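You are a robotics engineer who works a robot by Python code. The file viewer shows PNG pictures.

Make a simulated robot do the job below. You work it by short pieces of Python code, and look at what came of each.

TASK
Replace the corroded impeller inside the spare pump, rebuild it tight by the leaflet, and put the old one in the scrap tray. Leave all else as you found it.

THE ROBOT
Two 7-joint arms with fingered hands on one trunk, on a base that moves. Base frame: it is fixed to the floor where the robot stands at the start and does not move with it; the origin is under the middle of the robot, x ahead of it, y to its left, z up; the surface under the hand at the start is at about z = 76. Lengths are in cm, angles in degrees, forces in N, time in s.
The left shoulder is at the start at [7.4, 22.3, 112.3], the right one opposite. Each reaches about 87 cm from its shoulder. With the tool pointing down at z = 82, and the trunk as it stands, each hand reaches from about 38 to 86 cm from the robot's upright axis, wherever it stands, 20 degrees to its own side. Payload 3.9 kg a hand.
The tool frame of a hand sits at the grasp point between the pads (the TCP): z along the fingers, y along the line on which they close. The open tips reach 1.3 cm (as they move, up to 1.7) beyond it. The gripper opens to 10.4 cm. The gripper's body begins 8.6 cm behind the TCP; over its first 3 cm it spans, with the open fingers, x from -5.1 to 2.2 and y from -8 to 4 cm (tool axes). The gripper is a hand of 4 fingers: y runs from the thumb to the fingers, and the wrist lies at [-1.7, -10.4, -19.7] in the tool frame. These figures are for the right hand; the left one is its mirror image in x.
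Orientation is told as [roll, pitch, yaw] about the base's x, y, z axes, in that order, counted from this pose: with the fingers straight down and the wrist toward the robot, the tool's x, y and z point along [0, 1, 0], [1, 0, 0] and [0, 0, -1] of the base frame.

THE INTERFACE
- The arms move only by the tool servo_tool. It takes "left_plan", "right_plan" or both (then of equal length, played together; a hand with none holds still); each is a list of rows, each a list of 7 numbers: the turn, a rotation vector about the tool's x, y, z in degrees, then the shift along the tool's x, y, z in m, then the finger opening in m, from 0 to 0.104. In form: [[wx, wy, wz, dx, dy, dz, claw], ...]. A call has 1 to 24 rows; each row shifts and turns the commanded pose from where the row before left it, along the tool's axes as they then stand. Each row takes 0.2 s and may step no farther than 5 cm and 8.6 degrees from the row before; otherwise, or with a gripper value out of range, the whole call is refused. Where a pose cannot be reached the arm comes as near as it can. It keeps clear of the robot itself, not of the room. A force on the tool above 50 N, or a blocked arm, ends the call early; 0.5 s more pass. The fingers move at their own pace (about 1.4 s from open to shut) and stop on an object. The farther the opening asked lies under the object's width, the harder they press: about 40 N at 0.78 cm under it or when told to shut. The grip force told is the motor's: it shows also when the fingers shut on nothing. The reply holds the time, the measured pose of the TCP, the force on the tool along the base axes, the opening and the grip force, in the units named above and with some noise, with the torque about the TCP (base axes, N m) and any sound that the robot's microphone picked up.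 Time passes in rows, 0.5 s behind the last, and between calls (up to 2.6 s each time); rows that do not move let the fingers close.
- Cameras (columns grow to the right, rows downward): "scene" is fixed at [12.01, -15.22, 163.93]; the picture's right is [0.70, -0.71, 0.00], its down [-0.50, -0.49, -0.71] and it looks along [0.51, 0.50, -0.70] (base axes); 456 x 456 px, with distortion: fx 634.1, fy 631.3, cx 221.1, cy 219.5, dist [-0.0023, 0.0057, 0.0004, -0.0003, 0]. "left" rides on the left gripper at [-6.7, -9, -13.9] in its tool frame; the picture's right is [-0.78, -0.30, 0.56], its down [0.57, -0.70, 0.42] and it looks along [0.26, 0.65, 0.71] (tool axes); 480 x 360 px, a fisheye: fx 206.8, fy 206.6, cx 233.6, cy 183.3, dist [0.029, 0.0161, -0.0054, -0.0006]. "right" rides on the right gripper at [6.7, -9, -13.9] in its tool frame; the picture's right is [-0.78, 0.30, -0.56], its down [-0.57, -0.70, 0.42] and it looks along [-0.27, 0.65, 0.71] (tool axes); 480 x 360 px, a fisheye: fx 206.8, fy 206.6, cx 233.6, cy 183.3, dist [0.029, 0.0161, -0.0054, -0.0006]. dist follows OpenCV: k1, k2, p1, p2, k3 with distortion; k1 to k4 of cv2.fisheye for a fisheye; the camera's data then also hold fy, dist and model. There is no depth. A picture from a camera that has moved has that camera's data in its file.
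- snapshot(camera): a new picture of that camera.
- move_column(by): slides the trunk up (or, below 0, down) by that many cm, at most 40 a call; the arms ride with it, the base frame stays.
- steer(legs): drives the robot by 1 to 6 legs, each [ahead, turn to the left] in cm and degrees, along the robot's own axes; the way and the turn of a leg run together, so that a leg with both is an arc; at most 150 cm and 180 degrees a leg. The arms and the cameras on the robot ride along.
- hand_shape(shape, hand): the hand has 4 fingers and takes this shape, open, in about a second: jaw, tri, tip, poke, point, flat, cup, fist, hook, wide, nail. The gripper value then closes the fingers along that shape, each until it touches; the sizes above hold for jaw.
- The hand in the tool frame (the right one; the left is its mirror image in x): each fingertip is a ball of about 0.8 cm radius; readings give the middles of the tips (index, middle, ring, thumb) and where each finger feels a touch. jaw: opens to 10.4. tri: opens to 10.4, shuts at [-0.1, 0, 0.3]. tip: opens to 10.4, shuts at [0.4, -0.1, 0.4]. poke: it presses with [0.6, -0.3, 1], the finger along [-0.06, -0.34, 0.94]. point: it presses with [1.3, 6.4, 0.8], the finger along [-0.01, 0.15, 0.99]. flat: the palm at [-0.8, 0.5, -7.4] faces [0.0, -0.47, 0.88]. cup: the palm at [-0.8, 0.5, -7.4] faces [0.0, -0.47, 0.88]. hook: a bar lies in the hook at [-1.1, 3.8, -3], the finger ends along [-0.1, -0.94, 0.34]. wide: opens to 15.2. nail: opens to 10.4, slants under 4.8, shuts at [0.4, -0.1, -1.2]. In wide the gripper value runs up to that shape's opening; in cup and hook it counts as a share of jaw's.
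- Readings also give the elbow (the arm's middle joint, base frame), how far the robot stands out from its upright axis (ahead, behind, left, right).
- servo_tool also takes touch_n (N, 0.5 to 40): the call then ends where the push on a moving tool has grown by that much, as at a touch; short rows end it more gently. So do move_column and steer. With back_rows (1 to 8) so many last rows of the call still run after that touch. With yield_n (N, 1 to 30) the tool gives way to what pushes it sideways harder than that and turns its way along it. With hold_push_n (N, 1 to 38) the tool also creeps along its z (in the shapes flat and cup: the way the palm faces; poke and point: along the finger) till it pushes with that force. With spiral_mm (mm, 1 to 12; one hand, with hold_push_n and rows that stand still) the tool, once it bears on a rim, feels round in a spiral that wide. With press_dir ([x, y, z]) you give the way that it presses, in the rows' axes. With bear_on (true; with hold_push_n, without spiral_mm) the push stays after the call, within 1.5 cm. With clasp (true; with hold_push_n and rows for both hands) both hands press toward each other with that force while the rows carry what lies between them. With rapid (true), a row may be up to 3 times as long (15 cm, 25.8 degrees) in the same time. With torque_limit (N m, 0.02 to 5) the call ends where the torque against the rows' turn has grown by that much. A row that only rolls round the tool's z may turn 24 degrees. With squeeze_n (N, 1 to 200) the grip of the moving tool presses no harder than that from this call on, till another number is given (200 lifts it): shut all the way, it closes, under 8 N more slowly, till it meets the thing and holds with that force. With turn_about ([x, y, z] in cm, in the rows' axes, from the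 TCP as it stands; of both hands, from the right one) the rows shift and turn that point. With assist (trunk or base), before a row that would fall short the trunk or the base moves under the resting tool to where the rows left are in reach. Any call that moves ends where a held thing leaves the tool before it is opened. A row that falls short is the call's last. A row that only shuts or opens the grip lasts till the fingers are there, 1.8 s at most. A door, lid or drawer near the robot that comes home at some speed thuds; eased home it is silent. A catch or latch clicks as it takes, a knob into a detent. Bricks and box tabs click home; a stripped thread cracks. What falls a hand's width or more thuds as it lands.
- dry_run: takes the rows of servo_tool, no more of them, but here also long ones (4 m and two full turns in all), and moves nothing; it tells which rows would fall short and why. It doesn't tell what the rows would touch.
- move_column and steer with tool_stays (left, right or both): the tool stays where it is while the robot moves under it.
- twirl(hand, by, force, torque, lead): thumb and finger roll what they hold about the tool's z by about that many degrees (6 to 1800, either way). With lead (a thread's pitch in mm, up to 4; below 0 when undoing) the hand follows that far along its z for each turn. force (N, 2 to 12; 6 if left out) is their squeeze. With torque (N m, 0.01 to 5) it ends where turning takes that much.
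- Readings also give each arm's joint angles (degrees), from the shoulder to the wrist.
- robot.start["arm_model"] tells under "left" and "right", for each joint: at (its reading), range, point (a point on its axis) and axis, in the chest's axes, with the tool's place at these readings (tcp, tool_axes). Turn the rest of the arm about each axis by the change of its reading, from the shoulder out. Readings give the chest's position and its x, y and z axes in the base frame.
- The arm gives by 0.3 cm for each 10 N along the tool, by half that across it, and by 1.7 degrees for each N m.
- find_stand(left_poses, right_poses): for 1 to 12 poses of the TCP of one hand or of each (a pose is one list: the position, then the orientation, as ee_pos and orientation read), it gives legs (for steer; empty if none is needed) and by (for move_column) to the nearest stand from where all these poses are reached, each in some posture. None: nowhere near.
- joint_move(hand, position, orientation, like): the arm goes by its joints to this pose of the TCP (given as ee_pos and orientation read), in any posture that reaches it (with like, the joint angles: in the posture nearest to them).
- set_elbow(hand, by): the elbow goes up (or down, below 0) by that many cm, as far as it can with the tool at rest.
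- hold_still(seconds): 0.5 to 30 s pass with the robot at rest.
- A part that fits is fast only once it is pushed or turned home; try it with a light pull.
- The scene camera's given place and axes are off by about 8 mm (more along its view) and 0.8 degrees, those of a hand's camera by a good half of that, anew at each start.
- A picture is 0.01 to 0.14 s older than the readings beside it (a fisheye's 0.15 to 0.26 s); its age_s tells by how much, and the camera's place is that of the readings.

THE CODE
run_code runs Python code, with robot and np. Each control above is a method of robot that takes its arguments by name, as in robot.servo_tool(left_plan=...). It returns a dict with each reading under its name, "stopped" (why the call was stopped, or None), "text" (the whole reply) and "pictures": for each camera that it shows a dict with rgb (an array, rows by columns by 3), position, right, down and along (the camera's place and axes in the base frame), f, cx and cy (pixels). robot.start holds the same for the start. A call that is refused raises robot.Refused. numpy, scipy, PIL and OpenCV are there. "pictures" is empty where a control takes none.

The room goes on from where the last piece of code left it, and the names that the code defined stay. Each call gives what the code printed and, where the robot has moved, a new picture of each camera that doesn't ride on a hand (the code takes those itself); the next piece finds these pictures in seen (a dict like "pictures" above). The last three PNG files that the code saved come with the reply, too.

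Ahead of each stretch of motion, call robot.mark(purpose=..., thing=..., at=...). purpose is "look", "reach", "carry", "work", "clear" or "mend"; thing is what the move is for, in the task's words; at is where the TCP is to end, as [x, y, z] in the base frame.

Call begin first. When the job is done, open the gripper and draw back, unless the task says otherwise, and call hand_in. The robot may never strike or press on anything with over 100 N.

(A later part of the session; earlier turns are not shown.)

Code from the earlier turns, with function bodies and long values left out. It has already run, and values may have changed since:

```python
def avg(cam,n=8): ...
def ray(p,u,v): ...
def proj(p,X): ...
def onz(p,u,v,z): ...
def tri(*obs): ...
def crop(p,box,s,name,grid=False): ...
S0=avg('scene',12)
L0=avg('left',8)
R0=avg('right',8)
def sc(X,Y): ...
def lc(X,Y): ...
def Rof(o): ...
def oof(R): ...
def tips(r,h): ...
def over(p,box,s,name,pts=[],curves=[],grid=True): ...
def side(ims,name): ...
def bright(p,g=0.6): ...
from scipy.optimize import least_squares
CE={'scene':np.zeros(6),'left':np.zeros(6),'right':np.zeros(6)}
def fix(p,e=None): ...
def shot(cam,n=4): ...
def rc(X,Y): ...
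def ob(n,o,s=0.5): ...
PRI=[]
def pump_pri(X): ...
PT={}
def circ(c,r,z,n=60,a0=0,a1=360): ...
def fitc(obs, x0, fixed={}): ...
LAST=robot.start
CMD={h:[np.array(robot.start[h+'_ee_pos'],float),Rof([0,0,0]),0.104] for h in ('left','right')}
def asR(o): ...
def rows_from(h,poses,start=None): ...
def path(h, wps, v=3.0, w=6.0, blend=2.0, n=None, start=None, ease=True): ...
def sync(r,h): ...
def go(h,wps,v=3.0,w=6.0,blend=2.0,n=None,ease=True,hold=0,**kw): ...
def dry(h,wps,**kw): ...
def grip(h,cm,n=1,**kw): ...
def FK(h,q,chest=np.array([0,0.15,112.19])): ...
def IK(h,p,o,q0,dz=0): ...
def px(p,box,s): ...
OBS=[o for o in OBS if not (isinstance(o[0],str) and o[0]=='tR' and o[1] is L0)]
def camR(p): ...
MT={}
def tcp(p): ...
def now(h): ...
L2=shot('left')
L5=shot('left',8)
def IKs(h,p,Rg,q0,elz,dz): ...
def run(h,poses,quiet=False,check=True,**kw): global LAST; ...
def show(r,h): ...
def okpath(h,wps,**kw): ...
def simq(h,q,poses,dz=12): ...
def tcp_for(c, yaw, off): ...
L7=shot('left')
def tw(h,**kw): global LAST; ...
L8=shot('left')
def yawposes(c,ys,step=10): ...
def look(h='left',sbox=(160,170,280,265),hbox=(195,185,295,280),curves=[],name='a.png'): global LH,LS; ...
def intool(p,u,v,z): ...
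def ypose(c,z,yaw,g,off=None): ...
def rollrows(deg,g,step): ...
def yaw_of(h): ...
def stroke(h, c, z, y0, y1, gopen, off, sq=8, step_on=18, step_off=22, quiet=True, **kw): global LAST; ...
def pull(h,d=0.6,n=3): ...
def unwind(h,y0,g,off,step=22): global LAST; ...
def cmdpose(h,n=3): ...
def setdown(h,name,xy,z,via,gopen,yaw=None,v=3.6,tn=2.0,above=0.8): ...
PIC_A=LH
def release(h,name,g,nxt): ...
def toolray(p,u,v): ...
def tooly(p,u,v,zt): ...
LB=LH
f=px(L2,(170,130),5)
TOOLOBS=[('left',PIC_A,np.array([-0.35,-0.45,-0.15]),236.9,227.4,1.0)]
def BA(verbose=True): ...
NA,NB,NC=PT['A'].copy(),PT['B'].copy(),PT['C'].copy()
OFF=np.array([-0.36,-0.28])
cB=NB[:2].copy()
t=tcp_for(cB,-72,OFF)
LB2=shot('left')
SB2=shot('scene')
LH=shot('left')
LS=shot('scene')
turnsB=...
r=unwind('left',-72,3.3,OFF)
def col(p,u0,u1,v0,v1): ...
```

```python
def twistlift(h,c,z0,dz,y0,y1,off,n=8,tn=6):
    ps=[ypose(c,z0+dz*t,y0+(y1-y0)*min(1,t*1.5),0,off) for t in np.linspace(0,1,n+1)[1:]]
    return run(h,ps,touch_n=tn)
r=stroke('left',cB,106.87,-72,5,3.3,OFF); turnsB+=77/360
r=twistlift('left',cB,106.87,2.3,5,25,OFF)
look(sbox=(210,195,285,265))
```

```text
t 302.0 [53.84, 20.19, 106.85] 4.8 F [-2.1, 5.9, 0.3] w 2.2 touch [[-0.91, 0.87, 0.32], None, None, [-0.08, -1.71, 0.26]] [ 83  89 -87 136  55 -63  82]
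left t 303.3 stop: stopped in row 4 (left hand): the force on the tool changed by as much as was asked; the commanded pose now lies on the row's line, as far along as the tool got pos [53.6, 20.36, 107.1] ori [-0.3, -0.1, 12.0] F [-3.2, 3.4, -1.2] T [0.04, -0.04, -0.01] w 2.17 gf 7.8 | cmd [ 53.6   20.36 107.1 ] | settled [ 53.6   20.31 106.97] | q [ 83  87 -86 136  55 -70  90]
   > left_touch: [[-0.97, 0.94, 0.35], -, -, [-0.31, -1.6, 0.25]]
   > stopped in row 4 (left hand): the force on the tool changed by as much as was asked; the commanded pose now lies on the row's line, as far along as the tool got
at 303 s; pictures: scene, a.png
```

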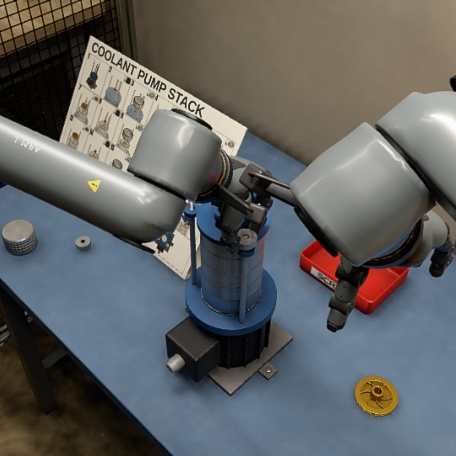

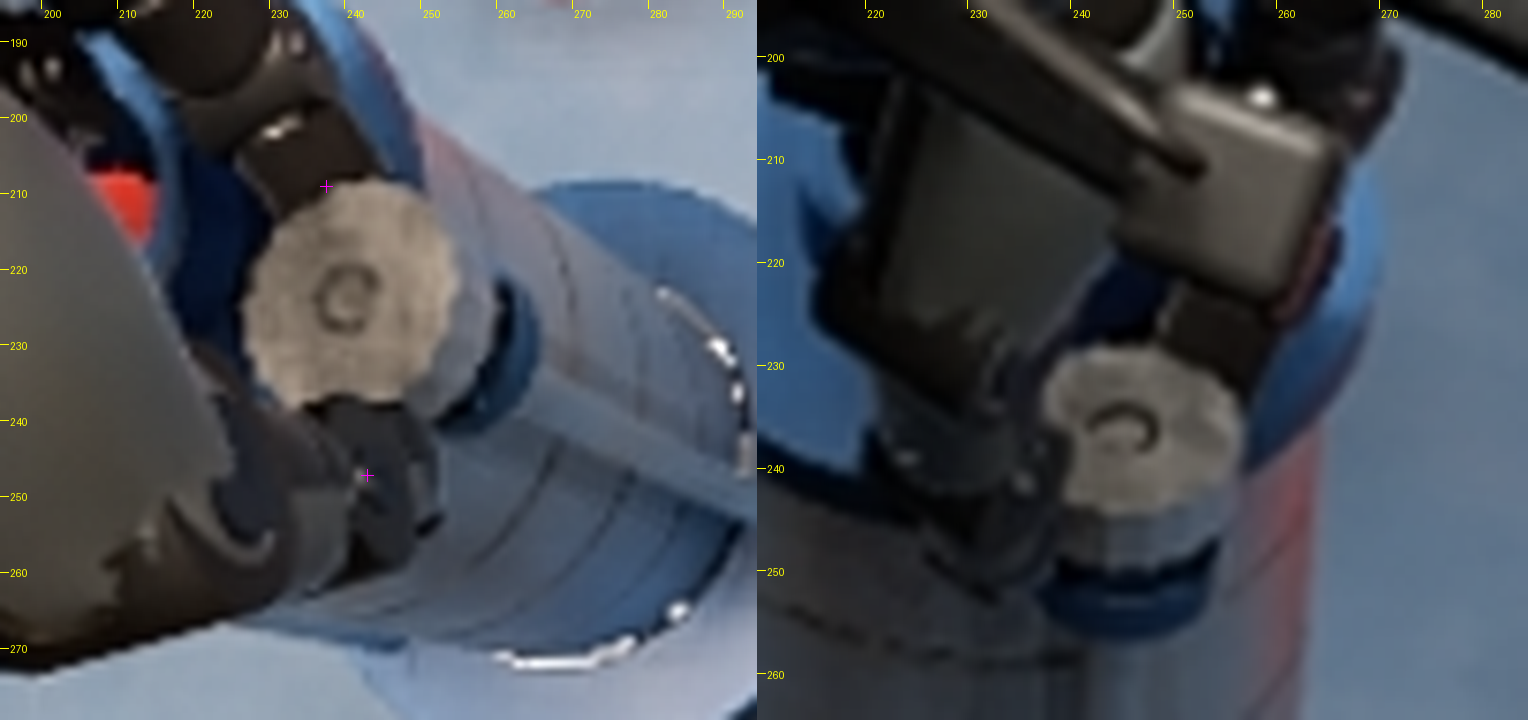

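```python
r=stroke('left',cB,106.9,-72,20,3.3,OFF); turnsB+=99/360
def nullF(h,k=0.02,tries=2,thr=1.2):
    r=LAST
    for i in range(tries):
        r=run(h,[tuple(CMD[h])]*2,quiet=True) if i==0 else r
        F=np.array(r[h+'_mean force']); print('  F',F)
        if np.hypot(*F[:2])<thr: break
        r=go(h,[(CMD[h][0]+[F[0]*k,F[1]*k,0],)],n=1,ease=False,hold=2,quiet=True)
    return r
r=go('left',[(CMD['left'][0]+[0,0,2.3],)],v=0.25,ease=False,touch_n=6,yield_n=1)
look(sbox=(210,195,285,265))
```

```text
t 309.3 [53.78, 20.16, 106.85] 20.4 F [-3.0, 5.4, 1.4] w 1.92 touch [[-0.58, 0.94, 0.4], None, None, [0.09, -1.66, 0.3]] [ 84  84 -86 135  55 -76  98]
left t 310.5 stop: stopped in row 4 (left hand): the force on the tool changed by as much as was asked; the commanded pose now lies on the row's line, as far along as the tool got pos [53.67, 20.23, 106.92] ori [-1.5, -0.1, 20.2] F [-0.6, 0.6, -2.0] T [0.05, 0.0, -0.03] w 1.75 gf 8.1 | cmd [ 53.67  20.23 106.92] | settled [ 53.72  20.18 106.87] | q [ 83  85 -86 136  55 -75  98]
   > left_touch: [[-0.68, 0.96, 0.36], -, -, [0.07, -1.7, 0.27]]
   > stopped in row 4 (left hand): the force on the tool changed by as much as was asked; the commanded pose now lies on the row's line, as far along as the tool got
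at 310 s; pictures: scene, a.png
```

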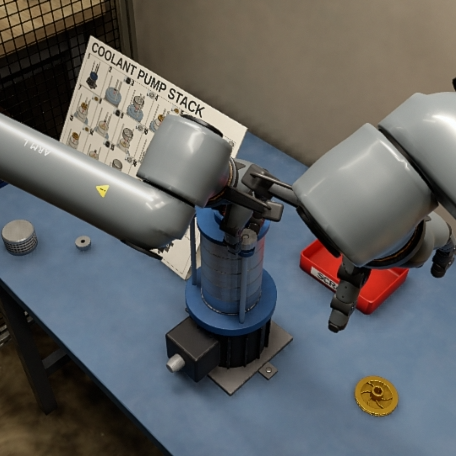

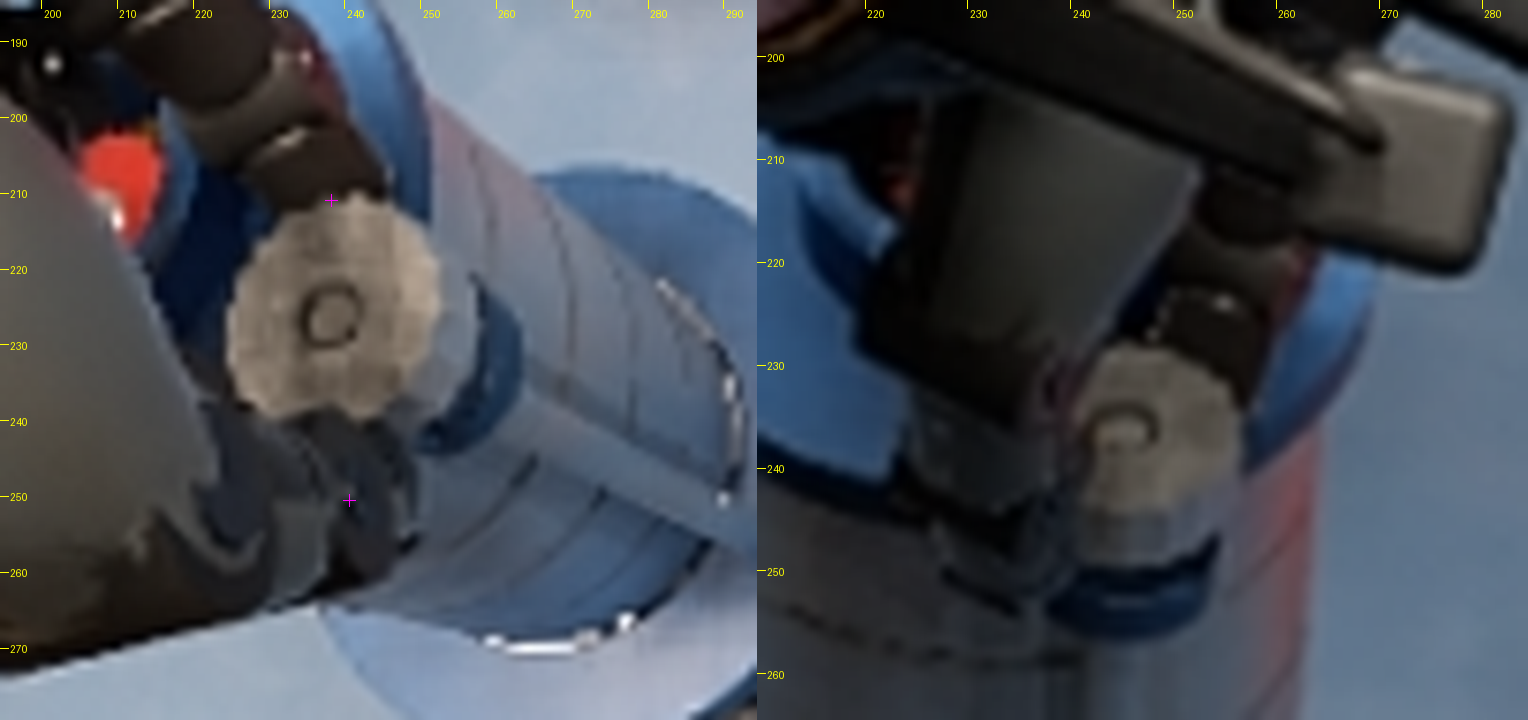

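```python
LS=shot('scene',12)
print(col(SB2,246,250,240,256)); print(col(LS,246,250,240,256))
side([over(fix(SB2),(230,224,260,260),16,None),over(fix(LS),(230,224,260,260),16,None)],'a.png')
```

```text
[85 79 74 75 81 86 90 78 72 72 73 72 38 18 44 26]
[84 85 86 89 80 65 67 68 70 70 21 13 23 41 28 27]
at 310 s; pictures: a.png
```

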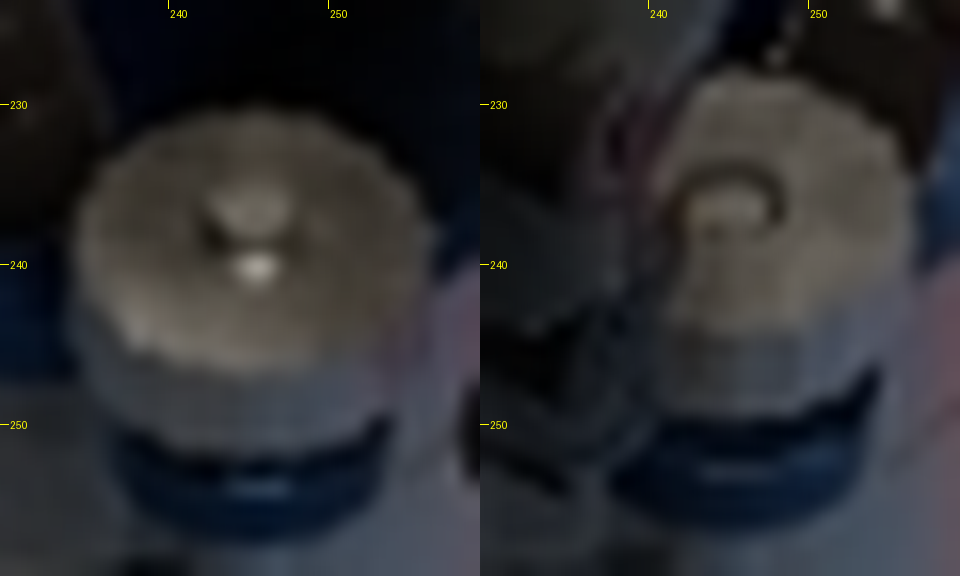

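```python
for k in range(3):
    r=stroke('left',cB,106.92+0.03*k,-72,24,3.3,OFF); turnsB+=96/360
    if r['stopped']: break
print(turnsB)
LS=shot('scene',8); print(col(LS,246,250,240,256))
r=go('left',[(CMD['left'][0]+[0,0,2.3],)],v=0.25,ease=False,touch_n=6,yield_n=1)
look(sbox=(210,195,285,265))
```

```text
t 316.0 [53.64, 20.25, 107.04] 24.1 F [-1.0, -0.2, -0.3] w 2.05 touch [[-0.73, 0.98, 0.4], None, None, [-0.07, -1.6, 0.22]] [ 85  83 -87 135  56 -79 102]
t 321.6 [53.55, 20.1, 107.2] 23.9 F [-0.2, 0.2, 0.1] w 2.04 touch [[-0.73, 0.99, 0.42], None, None, [0.13, -1.57, 0.33]] [ 87  83 -88 135  56 -78 102]
t 327.1 [53.72, 20.72, 107.07] 24.1 F [-2.1, 12.4, 1.5] w 1.26 touch [[-0.84, 0.74, 0.4], None, None, [0.3, -1.07, 0.07]] [ 88  83 -90 135  56 -78 102]
5.177777777777777
[101 101 100  97  83  71  72  73  75  70  21  11  20  33  23  22]
left t 328.7 stop: stopped in row 6 (left hand): the force on the tool changed by as much as was asked; the commanded pose now lies on the row's line, as far along as the tool got pos [53.69, 21.15, 107.84] ori [-5.8, 1.4, 24.3] F [-1.0, 6.9, 0.7] T [0.0, 0.02, -0.06] w 1.02 gf 7.9 | cmd [ 53.69  21.15 107.84] | settled [ 53.61  21.17 107.75] | q [ 86  89 -88 136  58 -72 102]
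   > left_touch: [[-0.86, 0.43, 0.34], -, -, [-0.1, -0.96, 0.27]]
   > stopped in row 6 (left hand): the force on the tool changed by as much as was asked; the commanded pose now lies on the row's line, as far along as the tool got
at 329 s; pictures: scene, a.png
```

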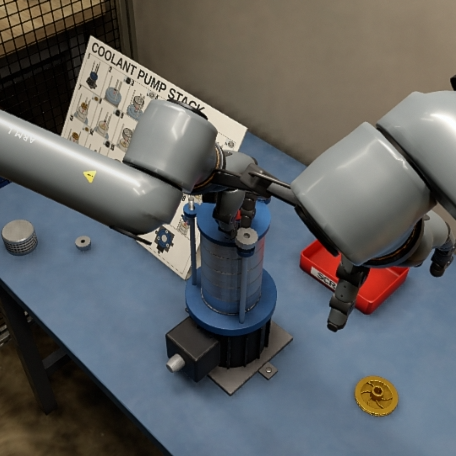

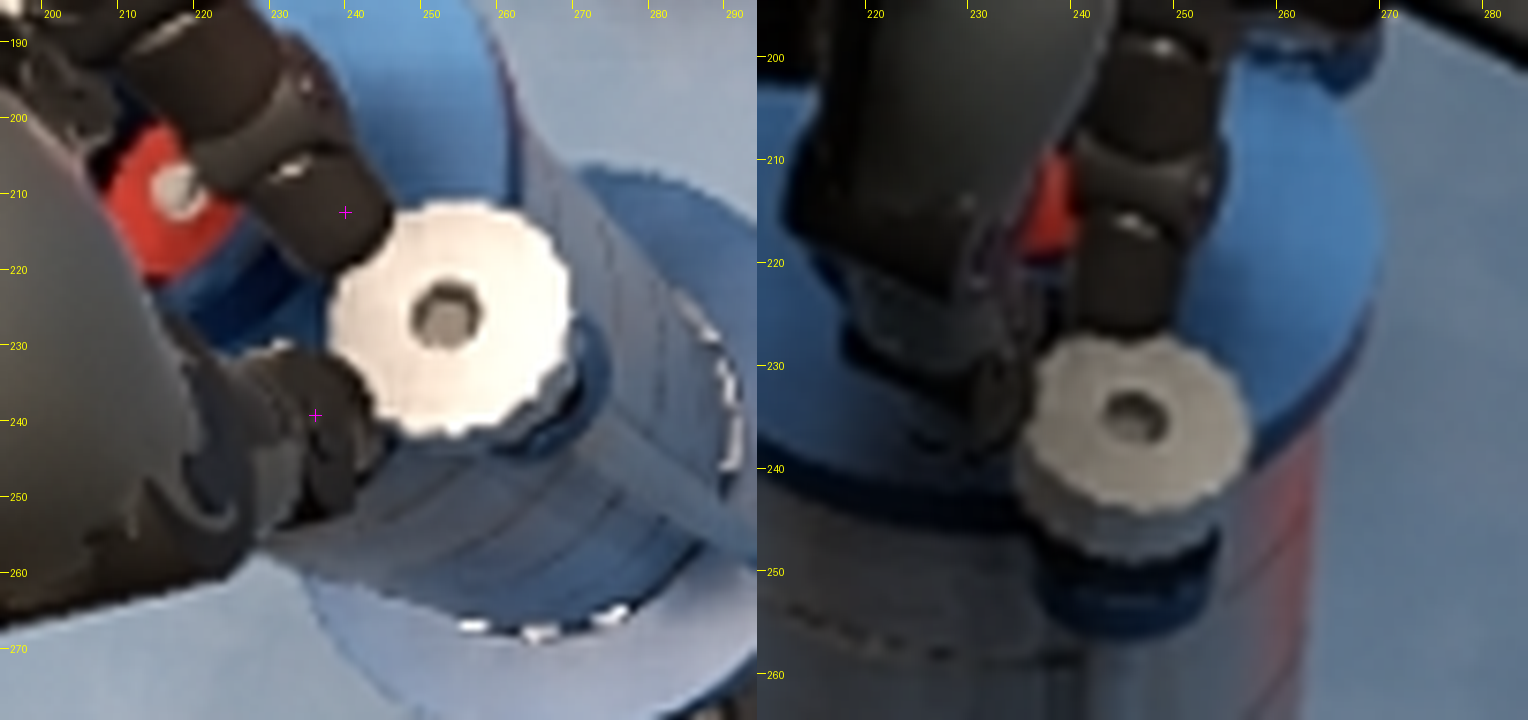

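```python
robot.mark(purpose='mend',thing='thumb nut (near right)',at=[*map(float,cB),106.9])
OFF3=np.array([0.05,-0.2])
r=grip('left',4.0,quiet=True)
t=tcp_for(cB,-15,OFF3)
r=go('left',[([53.65,20.7,109.3],),([*t,109.6],-15)],v=1.5,w=7,blend=0.5)
r=robot.hand_shape(shape='tri',hand='left'); CMD['left'][2]=0.104; LAST=r; print(r['left_grip_width'],r['left_fingertips'])
r=go('left',[([*t,108.9],-15,3.8)],n=1,ease=False,hold=1); print(r['left_fingertips'])
look(curves=[circ(NB,1.4,107.0,24)],sbox=(210,195,285,265))
```

```text
left t 332.3 stop: None pos [53.59, 19.46, 109.65] ori [-0.1, 0.2, -15.5] F [0.2, -1.1, 0.2] T [0.03, 0.01, -0.01] w 4.05 gf 0.1 | cmd [ 53.74  19.61 109.6 ] | settled [ 53.52  19.48 109.56] | q [ 86  94 -85 135  69 -52  56]
9.47 [[-1.18, 5.87, 0.31], [1.14, 5.42, 0.5], [2.99, -0.65, -5.45], [-0.05, -5.94, 0.11]]
left t 334.1 stop: None pos [53.46, 19.38, 108.9] ori [-0.2, 0.2, -15.4] F [0.1, 0.0, 1.4] T [-0.01, -0.04, 0.0] w 5.34 gf 0.0 | cmd [ 53.74  19.61 108.9 ] | settled [ 53.46  19.51 108.76] | q [ 85  93 -85 135  67 -51  56]
[[-0.97, 3.43, 0.44], [1.07, 3.39, 0.45], [2.99, -0.65, -5.45], [-0.04, -3.25, 0.25]]
at 334 s; pictures: scene, a.png
```

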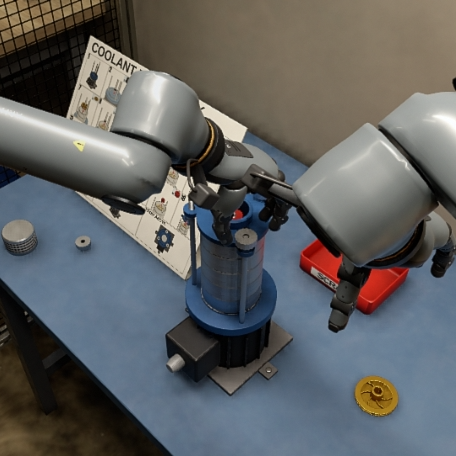

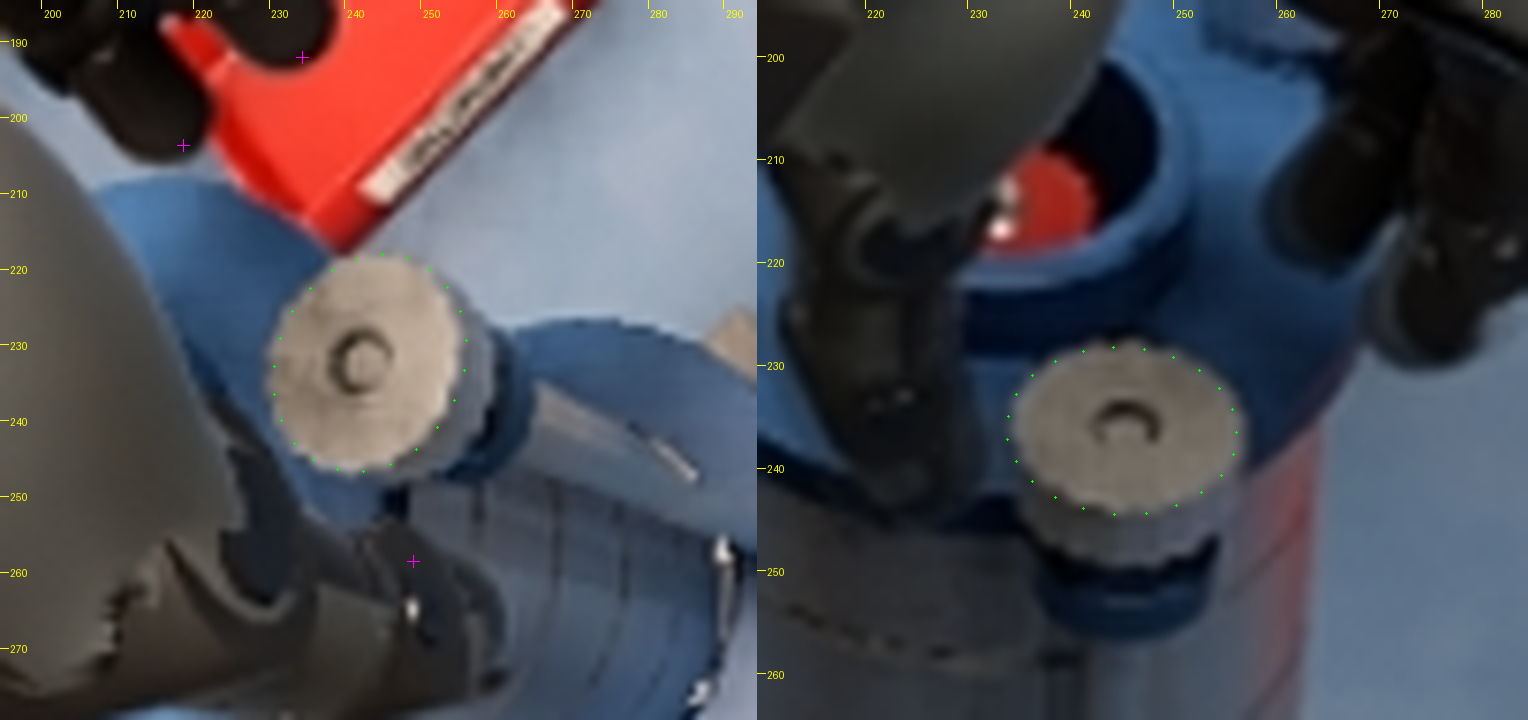

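```python
def zest(h): return 0.5*(LAST[h+'_ee_pos'][2]+now(h)[0][2])
def recenter(h,p,u,v,ztop,c,off):
    # the part (axis c) is seen at pixel u,v: set the book-kept command so that it matches what the camera sees
    o=tooly(p,u,v,zest(h)-ztop); R=CMD[h][1]
    est=np.array(c[:2])-(R@np.array([o[0],o[1],0]))[:2]
    print('in tool',o,'tcp by sight',est,'cmd',CMD[h][0],'read',LAST[h+'_ee_pos'])
    CMD[h][0][:2]=est; return o
recenter('left',LH,242.7,232.3,107.0,cB,OFF3)
t=tcp_for(cB,-15,OFF3)
r=go('left',[([*t,108.0],),([*t,106.9],)],v=0.8,blend=0.3,touch_n=4)
r=grip('left',0,n=3,squeeze_n=9); print(r['left_fingertips'])
look(sbox=(210,195,285,265),name='b.png')
r=go('left',[(CMD['left'][0]+[0,0,2.3],)],v=0.25,ease=False,touch_n=6)
look(sbox=(210,195,285,265))
```

```text
in tool [0.26 0.08 1.83] tcp by sight [53.41 19.48] cmd [ 53.74  19.61 108.9 ] read [53.46, 19.38, 108.9]
left t 335.6 stop: None pos [53.91, 19.45, 106.98] ori [-0.2, 0.2, -15.4] F [0.4, 0.3, 0.5] T [-0.02, -0.02, -0.01] w 3.56 gf 0.1 | cmd [ 53.74  19.61 106.9 ] | settled [ 53.86  19.54 106.86] | q [ 84  92 -88 134  63 -49  58]
left t 337.5 stop: None pos [53.89, 19.45, 106.99] ori [-0.2, 0.2, -15.4] F [0.1, -0.8, 0.5] T [-0.01, -0.02, 0.01] w 1.72 gf 7.3 | cmd [ 53.74  19.61 106.9 ] | settled [ 53.85  19.54 106.87] | q [ 84  92 -88 134  63 -49  58]
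   > left_mean force: [-0.16, 0.07, -0.06]
   > left_touch: [[-0.53, 0.82, 0.39], [0.64, 0.83, 0.43], -, [0.07, -1.73, 0.37]]
[[-0.79, 1.33, 0.44], [1.14, 1.23, 0.37], [3.0, -0.72, -5.9], [0.0, -2.4, 0.28]]
left t 339.8 stop: None pos [53.86, 19.58, 109.12] ori [-0.2, 0.2, -15.4] F [0.0, 0.8, 0.5] T [0.03, -0.01, 0.01] w 1.76 gf 8.8 | cmd [ 53.74  19.61 109.2 ] | settled [ 53.9   19.69 109.11] | q [ 86  93 -86 134  68 -51  56]
   > left_touch: [[-0.54, 0.82, 0.43], [0.69, 0.82, 0.31], -, [0.09, -1.71, 0.33]]
at 340 s; pictures: scene, b.png, a.png
```

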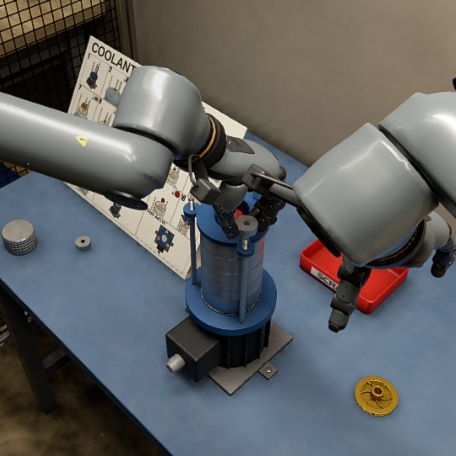

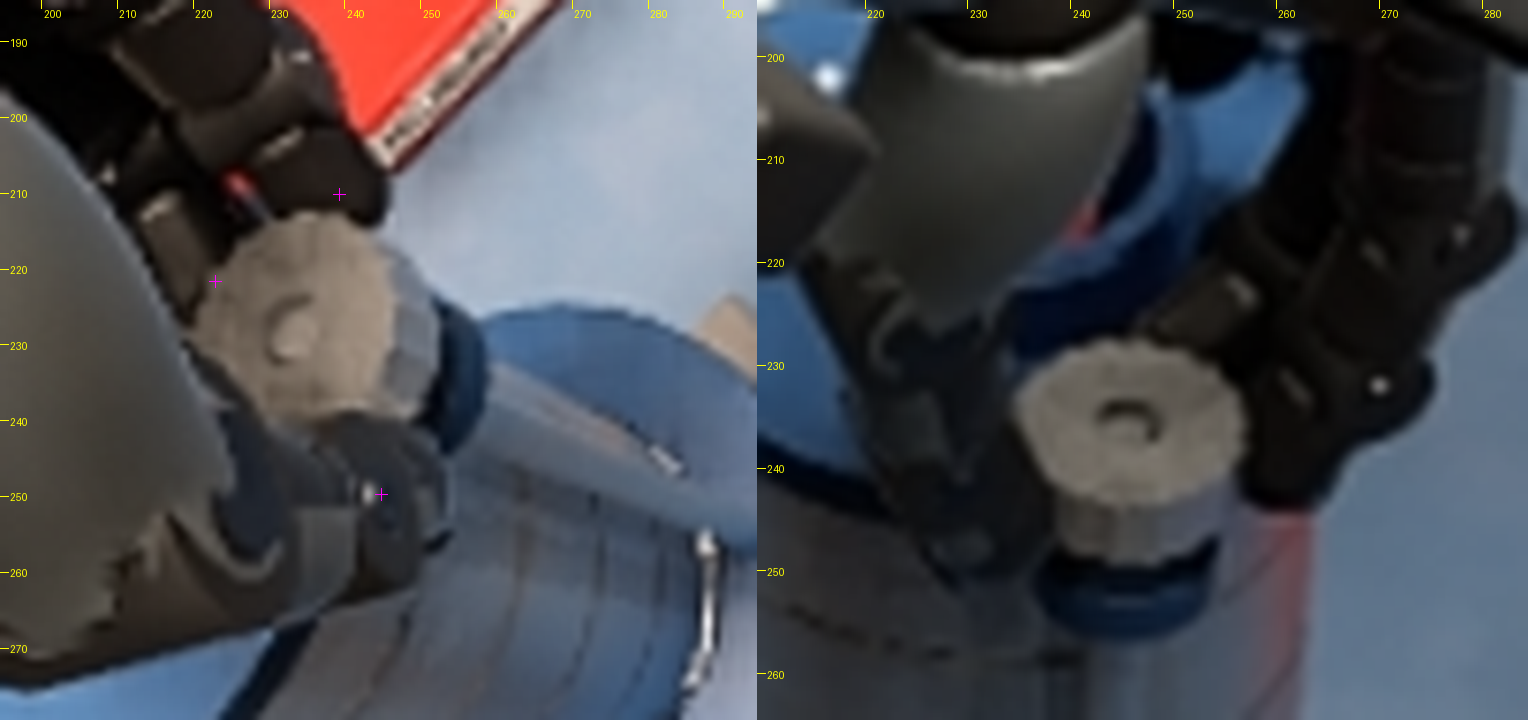

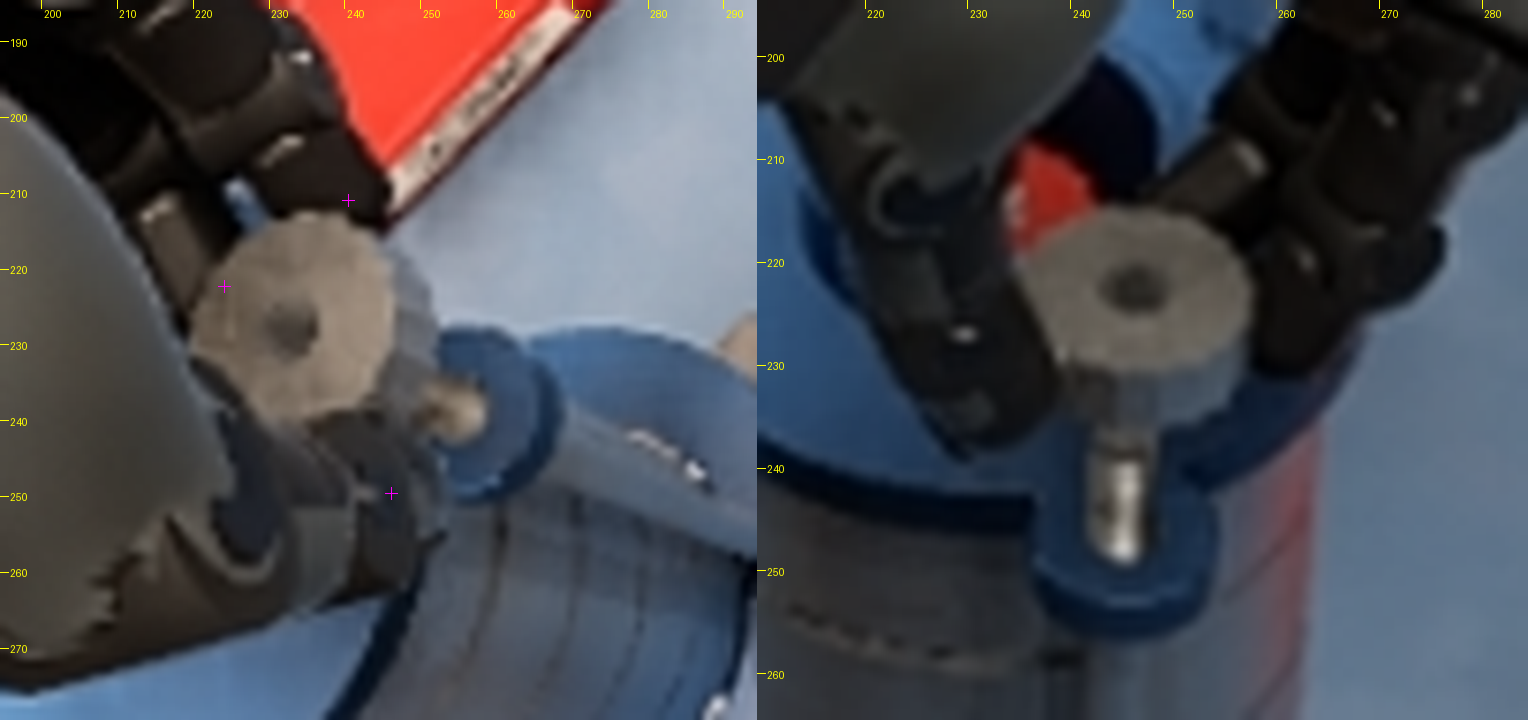

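```python
PIC_B=LH
TOOLOBS.append(('left',PIC_B,np.array([0.08,-0.37,-0.15]),233.2,227.7,1.0))
p=CMD['left'][0]
r=setdown('left','thumb nut B',[53,53.5],77.4,[(p+[0,0,2.5],),([50,38,111],),([52,51,92],)],3.8)
print(tooly(PIC_B,233.2,227.7,-0.15))
ps=path('left',[(CMD['left'][0]+[0,0,6],),([52,45,104],-40),([60,30,112],-100),([62.3,24.6,107],-125),([62.3,24.6,107],-30)],v=4,w=8)
qq=simq('left',r['left_joint angles'],ps); print(np.round(qq[::3]))
```

```text
left t 343.9 stop: None pos [53.2, 53.28, 77.91] ori [-0.2, 0.2, -15.4] F [0.2, -0.6, -1.1] T [0.03, 0.01, 0.0] w 1.73 gf 8.5 | cmd [53.  53.5 78.2] | settled [53.12 53.28 77.96] | q [ 47  81 -86  73 141 -18 -51]
   > left_touch: [[-0.46, 0.91, 0.33], [0.68, 0.85, 0.34], -, [0.06, -1.65, 0.36]]
left t 345.4 stop: stopped in row 5 (left hand): the force on the tool changed by as much as was asked; the commanded pose now lies on the row's line, as far along as the tool got pos [53.12, 53.13, 77.31] ori [-0.2, 0.2, -15.4] F [-0.2, 0.0, 1.4] T [0.01, 0.0, 0.01] w 1.72 gf 8.8 | cmd [53.12 53.13 77.31] | settled [53.1  53.19 77.22] | q [ 46  80 -85  72 140 -18 -51]
   > left_touch: [[-0.66, 0.92, 0.49], [0.75, 0.75, 0.35], -, [0.03, -1.72, 0.29]]
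   > stopped in row 5 (left hand): the force on the tool changed by as much as was asked; the commanded pose now lies on the row's line, as far along as the tool got
[ 0.08 -0.12 -0.15]
[[ 49.  83. -88.  76. 139. -18. -48.]
 [ 63.  98. -92.  93. 131. -26. -41.]
 [ 72. 107. -86. 102. 130. -43. -43.]
 [ 77.  98. -80.  95. 135. -60. -57.]
 [ 81.  83. -76.  82. 137. -77. -71.]
 [ 85.  65. -74.  65. 135. -93. -87.]
 [ 84.  54. -74.  56. 132. -97. -96.]
 [ 83.  65. -76.  72. 134. -79. -75.]
 [ 84.  75. -81.  88. 129. -59. -50.]
 [ 89.  82. -90. 102. 113. -43. -15.]
 [ 93.  84. -97. 110.  93. -38.  16.]]
at 345 s; pictures: scene
```

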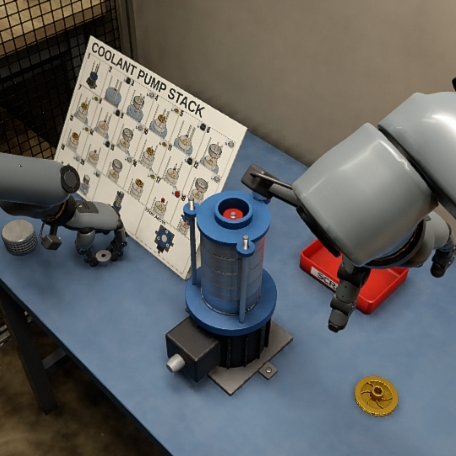

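```python
MT['left']=(Rof([0,0,0]).T@camR(L0),np.array([-6.7,-8.97,-13.93])); MT['right']=(Rof([0,0,0]).T@camR(R0),np.array([6.7,-8.97,-13.93]))
BA(False); print(CE,PT['A'],PT['B'],PT['C'],tooly(PIC_B,233.2,227.7,-0.15),tooly(PIC_A,236.9,227.4,-0.15))
NA,NB,NC=PT['A'].copy(),PT['B'].copy(),PT['C'].copy(); AX=((NA+NB+NC)/3)[:2]; cC=NC[:2].copy()
OFF3=np.array([0.06,-0.3])
release('left','thumb nut B',3.6,None)
p=CMD['left'][0]
t=tcp_for(cC,-120,OFF3)
robot.mark(purpose='reach',thing='thumb nut (far)',at=[*map(float,t),106.5])
r=go('left',[(p+[0,0,6],),([52,46,103],-45),([57,33,112],-95),([*t,111.5],-120,3.6),([*t,108.7],-120,3.6)],v=3.8,w=7.5,blend=3)
print(r['left_elbow'])
look(curves=[circ(NC,1.4,106.57,24)],sbox=(215,150,300,235),hbox=(195,185,295,280))
```

```text
{'scene': array([ 0.48, -0.46, -0.79, -0.84,  0.65,  0.04]), 'left': array([-0.19, -0.35, -0.33, -0.33,  0.2 , -0.18]), 'right': array([ 0.14,  0.06, -0.1 ,  0.1 ,  0.13,  0.01])} [ 53.73  29.68 106.59] [ 53.56  19.71 106.59] [ 62.29  24.56 106.59] [ 0.06 -0.25 -0.15] [-0.28 -0.43 -0.15]
left t 351.4 stop: None pos [62.24, 24.44, 109.05] ori [0.0, 0.0, -119.8] F [0.4, 0.3, -0.4] T [0.0, 0.02, 0.0] w 3.64 gf 0.0 | cmd [ 62.08  24.33 108.7 ] | settled [ 62.2   24.48 109.06] | q [  84   54  -69   56  130 -101  -95]
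[33.74, 36.64, 128.63]
at 351 s; pictures: scene, a.png
```

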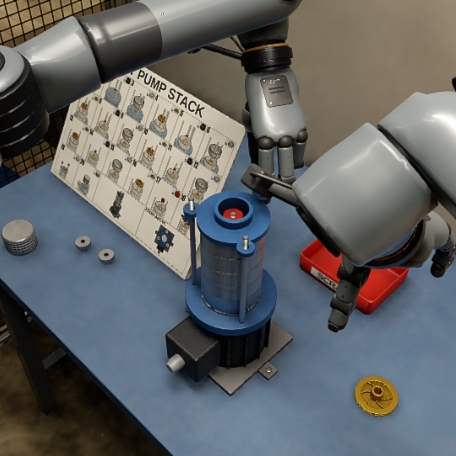

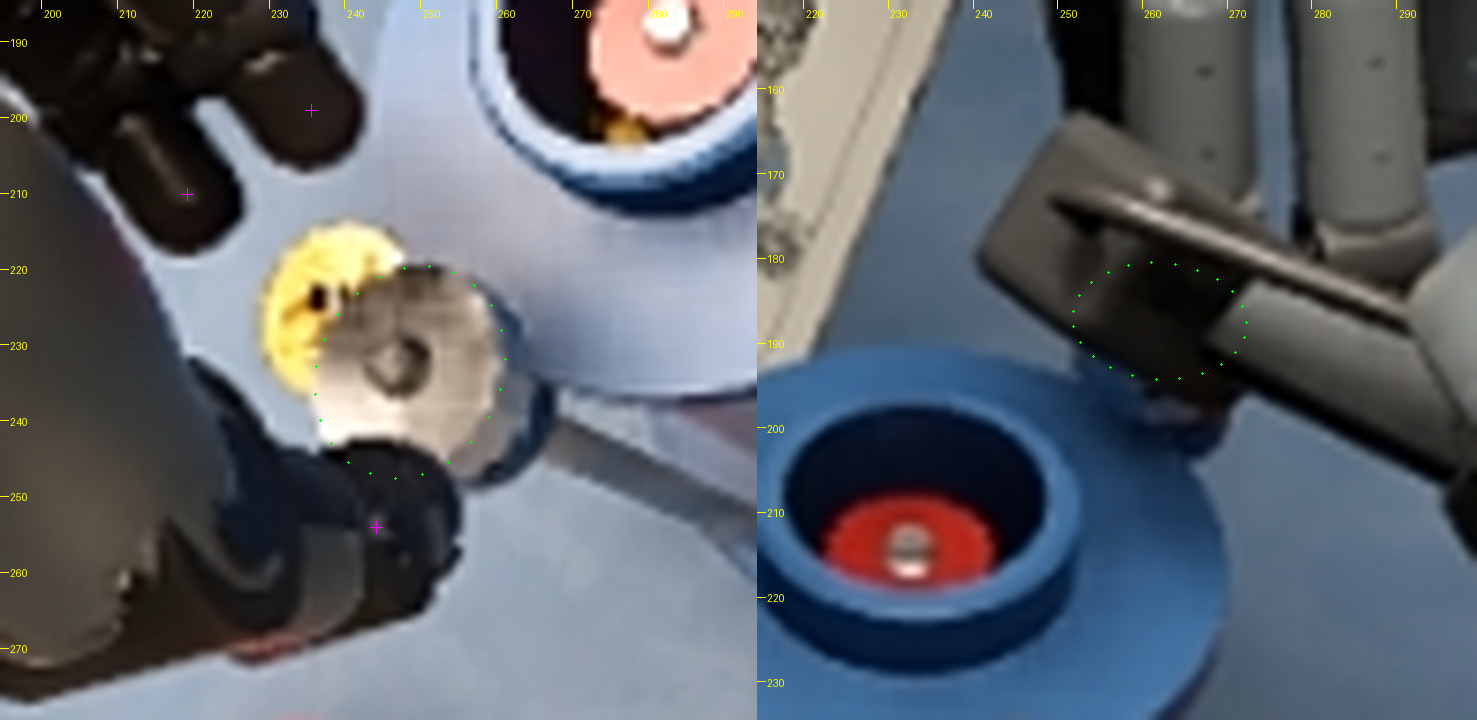

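```python
recenter('left',LH,248.4,233.5,106.59,cC,OFF3); CMD['left'][0][2]=108.95
t=tcp_for(cC,-120,OFF3)
r=go('left',[([*t,108.0],),([*t,106.5],)],v=0.8,blend=0.3,touch_n=4)
if not r['stopped']:
    robot.mark(purpose='work',thing='thumb nut (far)',at=[*map(float,t),107.0])
    turnsC=0
    for k in range(4):
        r=stroke('left',cC,106.5+0.1*turnsC,-120,-30,3.2,OFF3,sq=14 if k==0 else 9,step_on=12 if k==0 else 18); turnsC+=90/360
        if r['stopped'] or np.hypot(*r['left_wrist_force'][:2])>9: break
look(sbox=(215,150,300,235))
```

```text
in tool [ 0.01 -0.16  2.47] tcp by sight [62.2  24.43] cmd [ 62.08  24.33 108.7 ] read [62.24, 24.44, 109.05]
left t 352.9 stop: None pos [61.99, 24.31, 106.52] ori [0.1, -0.1, -119.8] F [0.4, -0.6, 0.3] T [-0.04, 0.04, 0.01] w 3.64 gf 0.1 | cmd [ 62.08  24.33 106.5 ] | settled [ 61.88  24.43 106.42] | q [ 83  54 -72  57 131 -98 -96]
   > left_touch: [[-1.36, 2.69, 1.34], -, -, -]
t 356.7 [62.55, 25.03, 106.55] -29.7 F [3.0, 10.1, 1.4] w 1.77 touch [[-0.7, 1.27, 0.34], [0.64, 0.54, 0.23], None, [-0.11, -1.48, 0.39]] [ 90  84 -93 109  92 -39  16]
at 357 s; pictures: scene, a.png
```

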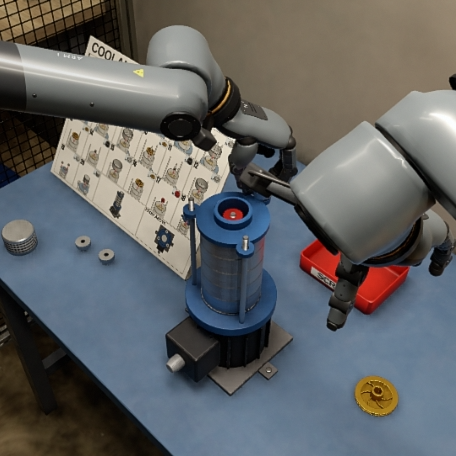

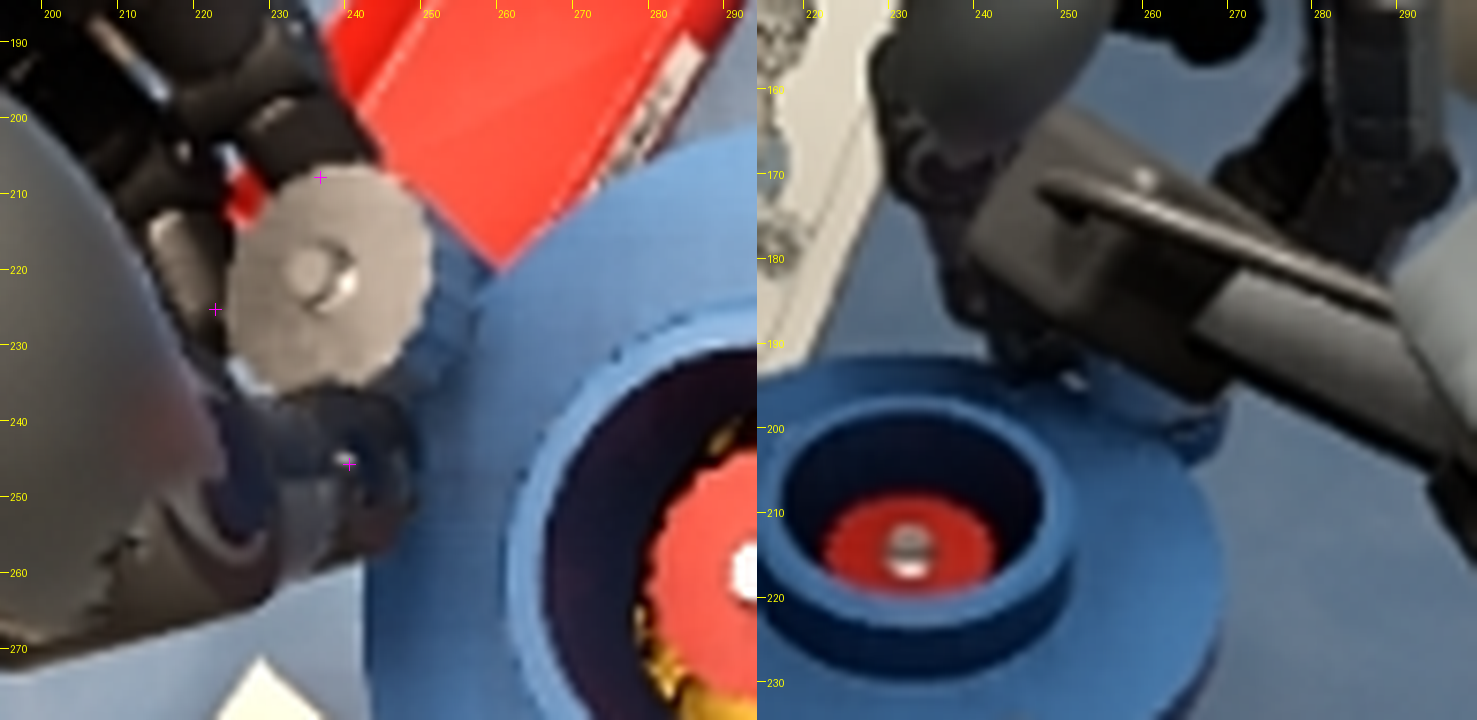

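```python
cC2=cC+[0.08,0.0]
for k in range(6):
    r=stroke('left',cC2,106.65+0.09*turnsC,-120,-30,3.2,OFF3,sq=7); turnsC+=90/360
    if r['stopped'] or np.hypot(*r['left_wrist_force'][:2])>9: break
print(turnsC)
look(sbox=(215,150,300,235))
```

```text
t 362.1 [62.49, 24.61, 106.61] -29.9 F [-1.5, 6.8, 1.2] w 2.16 touch [[-0.76, 1.05, 0.51], [0.53, 0.85, 0.33], None, [-0.04, -1.53, 0.13]] [ 84  84 -87 109  90 -41  16]
t 367.4 [62.58, 24.44, 106.48] -30.1 F [-2.2, 2.5, 2.0] w 1.86 touch [[-0.72, 1.05, 0.33], [0.83, 0.85, 0.37], None, [-0.01, -1.53, 0.3]] [ 80  84 -81 109  89 -43  16]
t 372.8 [62.57, 24.57, 106.58] -30.1 F [0.3, 3.4, 1.2] w 1.86 touch [[-0.69, 1.11, 0.47], [0.58, 0.78, 0.34], None, [-0.09, -1.48, 0.33]] [ 79  84 -81 109  89 -43  16]
t 378.0 [62.43, 24.55, 106.46] -29.7 F [-3.6, 3.6, 0.8] w 1.97 touch [[-0.73, 1.07, 0.34], [0.75, 0.89, 0.33], None, [-0.04, -1.49, 0.31]] [ 78  84 -80 109  88 -44  17]
t 383.6 [62.28, 24.34, 106.73] -29.6 F [-5.6, 1.9, 1.7] w 1.68 touch [[-0.55, 1.07, 0.43], [0.67, 0.9, 0.32], None, [0.04, -1.46, 0.3]] [ 79  84 -80 110  88 -43  17]
t 389.8 [62.37, 24.56, 106.64] -29.7 F [-2.5, 0.5, 0.7] w 2.05 touch [[-0.65, 1.09, 0.38], [0.66, 1.05, 0.25], None, [0.13, -1.39, 0.36]] [ 79  84 -80 110  88 -43  17]
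1.75
at 390 s; pictures: scene, a.png
```

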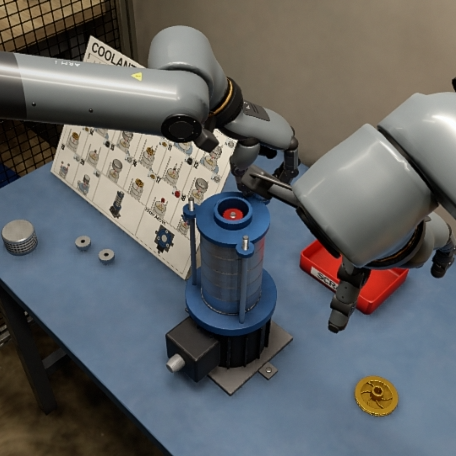

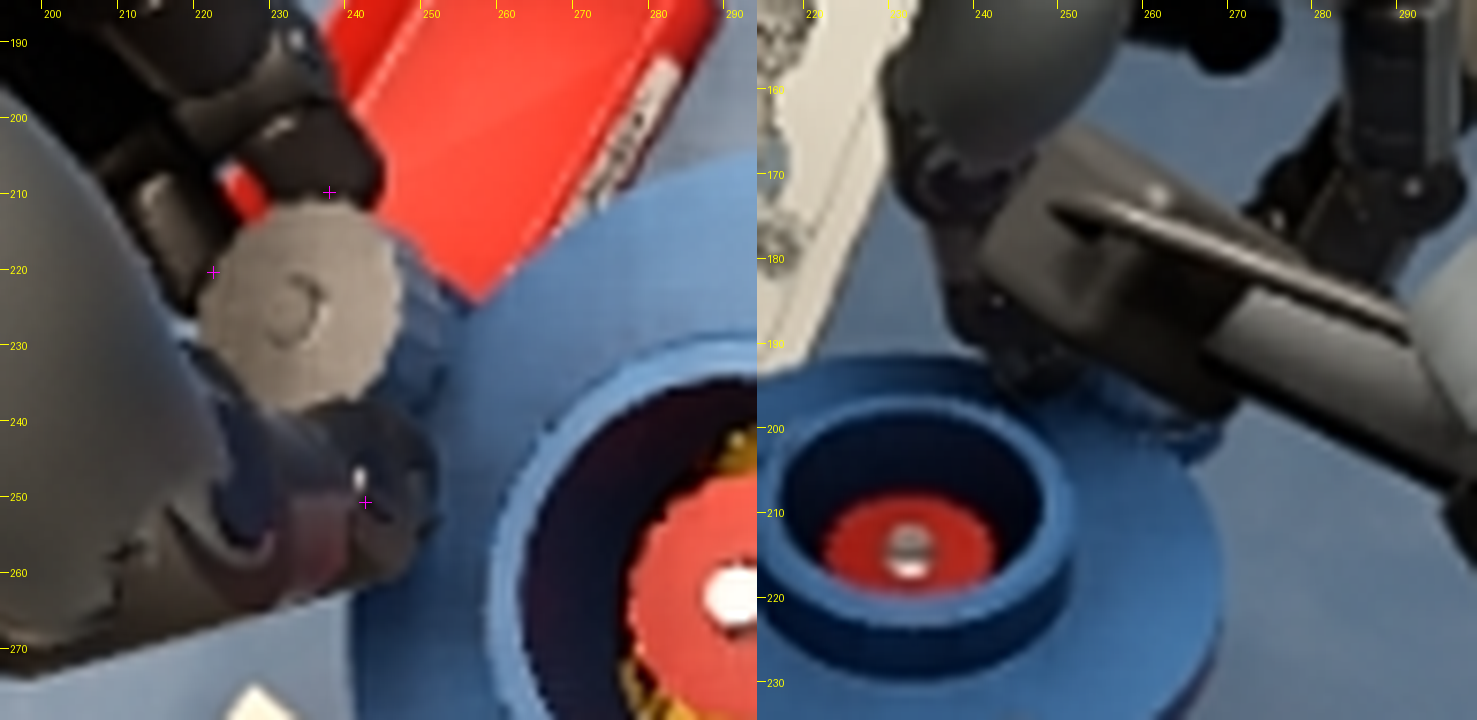

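```python
def adapt(c,r,h,dyaw,gain=0.35):
    d=np.array(r[h+'_wrist_force'][:2])/20; a=np.radians(dyaw)
    M=np.eye(2)-np.array([[np.cos(a),-np.sin(a)],[np.sin(a),np.cos(a)]])
    return c+np.clip(gain*np.linalg.solve(M,d),-0.06,0.06)
cC2=cC+[-0.04,-0.02]
for k in range(11):
    r=stroke('left',cC2,106.65+0.09*turnsC,-120,-30,3.2,OFF3,sq=7); turnsC+=90/360
    if r['stopped'] or np.hypot(*r['left_wrist_force'][:2])>9: break
    cC2=adapt(cC2,r,'left',90)
print(turnsC,cC2)
look(sbox=(215,150,300,235))
```

```text
t 395.0 [62.44, 24.28, 106.64] -29.8 F [0.1, -1.8, 0.7] w 1.87 touch [[-0.57, 0.93, 0.39], [0.77, 0.81, 0.41], None, [-0.19, -1.68, 0.34]] [ 78  84 -79 110  88 -44  17]
t 399.9 [62.5, 24.36, 106.59] -29.6 F [-2.3, 0.2, 0.4] w 1.9 touch [[-0.52, 0.96, 0.42], [0.75, 0.83, 0.4], None, [0.13, -1.57, 0.36]] [ 80  84 -81 110  88 -43  17]
t 405.1 [62.5, 24.31, 106.69] -29.7 F [1.0, 0.2, -0.2] w 1.7 touch [[-0.47, 0.91, 0.4], [0.85, 0.81, 0.38], None, [0.12, -1.62, 0.28]] [ 80  84 -81 110  89 -44  17]
t 410.4 [62.27, 24.22, 106.81] -29.7 F [-2.2, -2.2, 2.6] w 1.93 touch [[-0.63, 0.97, 0.35], [0.84, 1.04, 0.34], None, [0.22, -1.57, 0.29]] [ 79  84 -80 110  88 -43  17]
t 415.7 [62.47, 24.25, 106.8] -29.8 F [-2.7, 0.2, 0.7] w 1.75 touch [[-0.42, 1.05, 0.48], [0.79, 0.94, 0.35], None, [0.01, -1.54, 0.3]] [ 81  84 -82 110  89 -43  17]
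t 420.6 [62.34, 24.37, 106.8] -29.6 F [-3.3, 0.2, 0.5] w 1.8 touch [[-0.52, 1.04, 0.4], [0.65, 1.13, 0.29], None, [0.15, -1.48, 0.23]] [ 82  84 -83 110  89 -43  18]
t 425.8 [62.62, 24.31, 106.81] -29.5 F [0.2, -0.4, 0.0] w 1.78 touch [[-0.54, 0.89, 0.4], [0.81, 0.82, 0.34], None, [-0.09, -1.63, 0.31]] [ 82  84 -83 110  89 -43  17]
t 431.2 [62.44, 24.3, 106.79] -29.9 F [-1.2, -1.6, 0.3] w 1.86 touch [[-0.63, 0.88, 0.41], [0.88, 0.91, 0.42], None, [0.18, -1.67, 0.31]] [ 80  84 -81 110  88 -43  17]
t 436.3 [62.49, 24.32, 106.81] -29.4 F [-0.4, 0.2, 0.8] w 1.63 touch [[-0.34, 1.02, 0.42], [0.74, 0.77, 0.33], None, [0.0, -1.62, 0.34]] [ 81  84 -82 110  88 -43  18]
t 441.6 [62.59, 24.23, 106.88] -29.7 F [0.8, -0.6, 0.3] w 1.63 touch [[-0.54, 0.78, 0.42], [0.71, 0.79, 0.4], None, [0.12, -1.81, 0.33]] [ 81  84 -82 110  89 -43  17]
t 446.9 [62.43, 24.23, 106.97] -29.2 F [-2.0, -1.3, 1.2] w 1.98 touch [[-0.66, 0.85, 0.43], [0.85, 0.81, 0.39], None, [0.21, -1.65, 0.34]] [ 80  84 -82 110  88 -43  18]
4.5 [62.2  24.38]
at 447 s; pictures: scene, a.png
```

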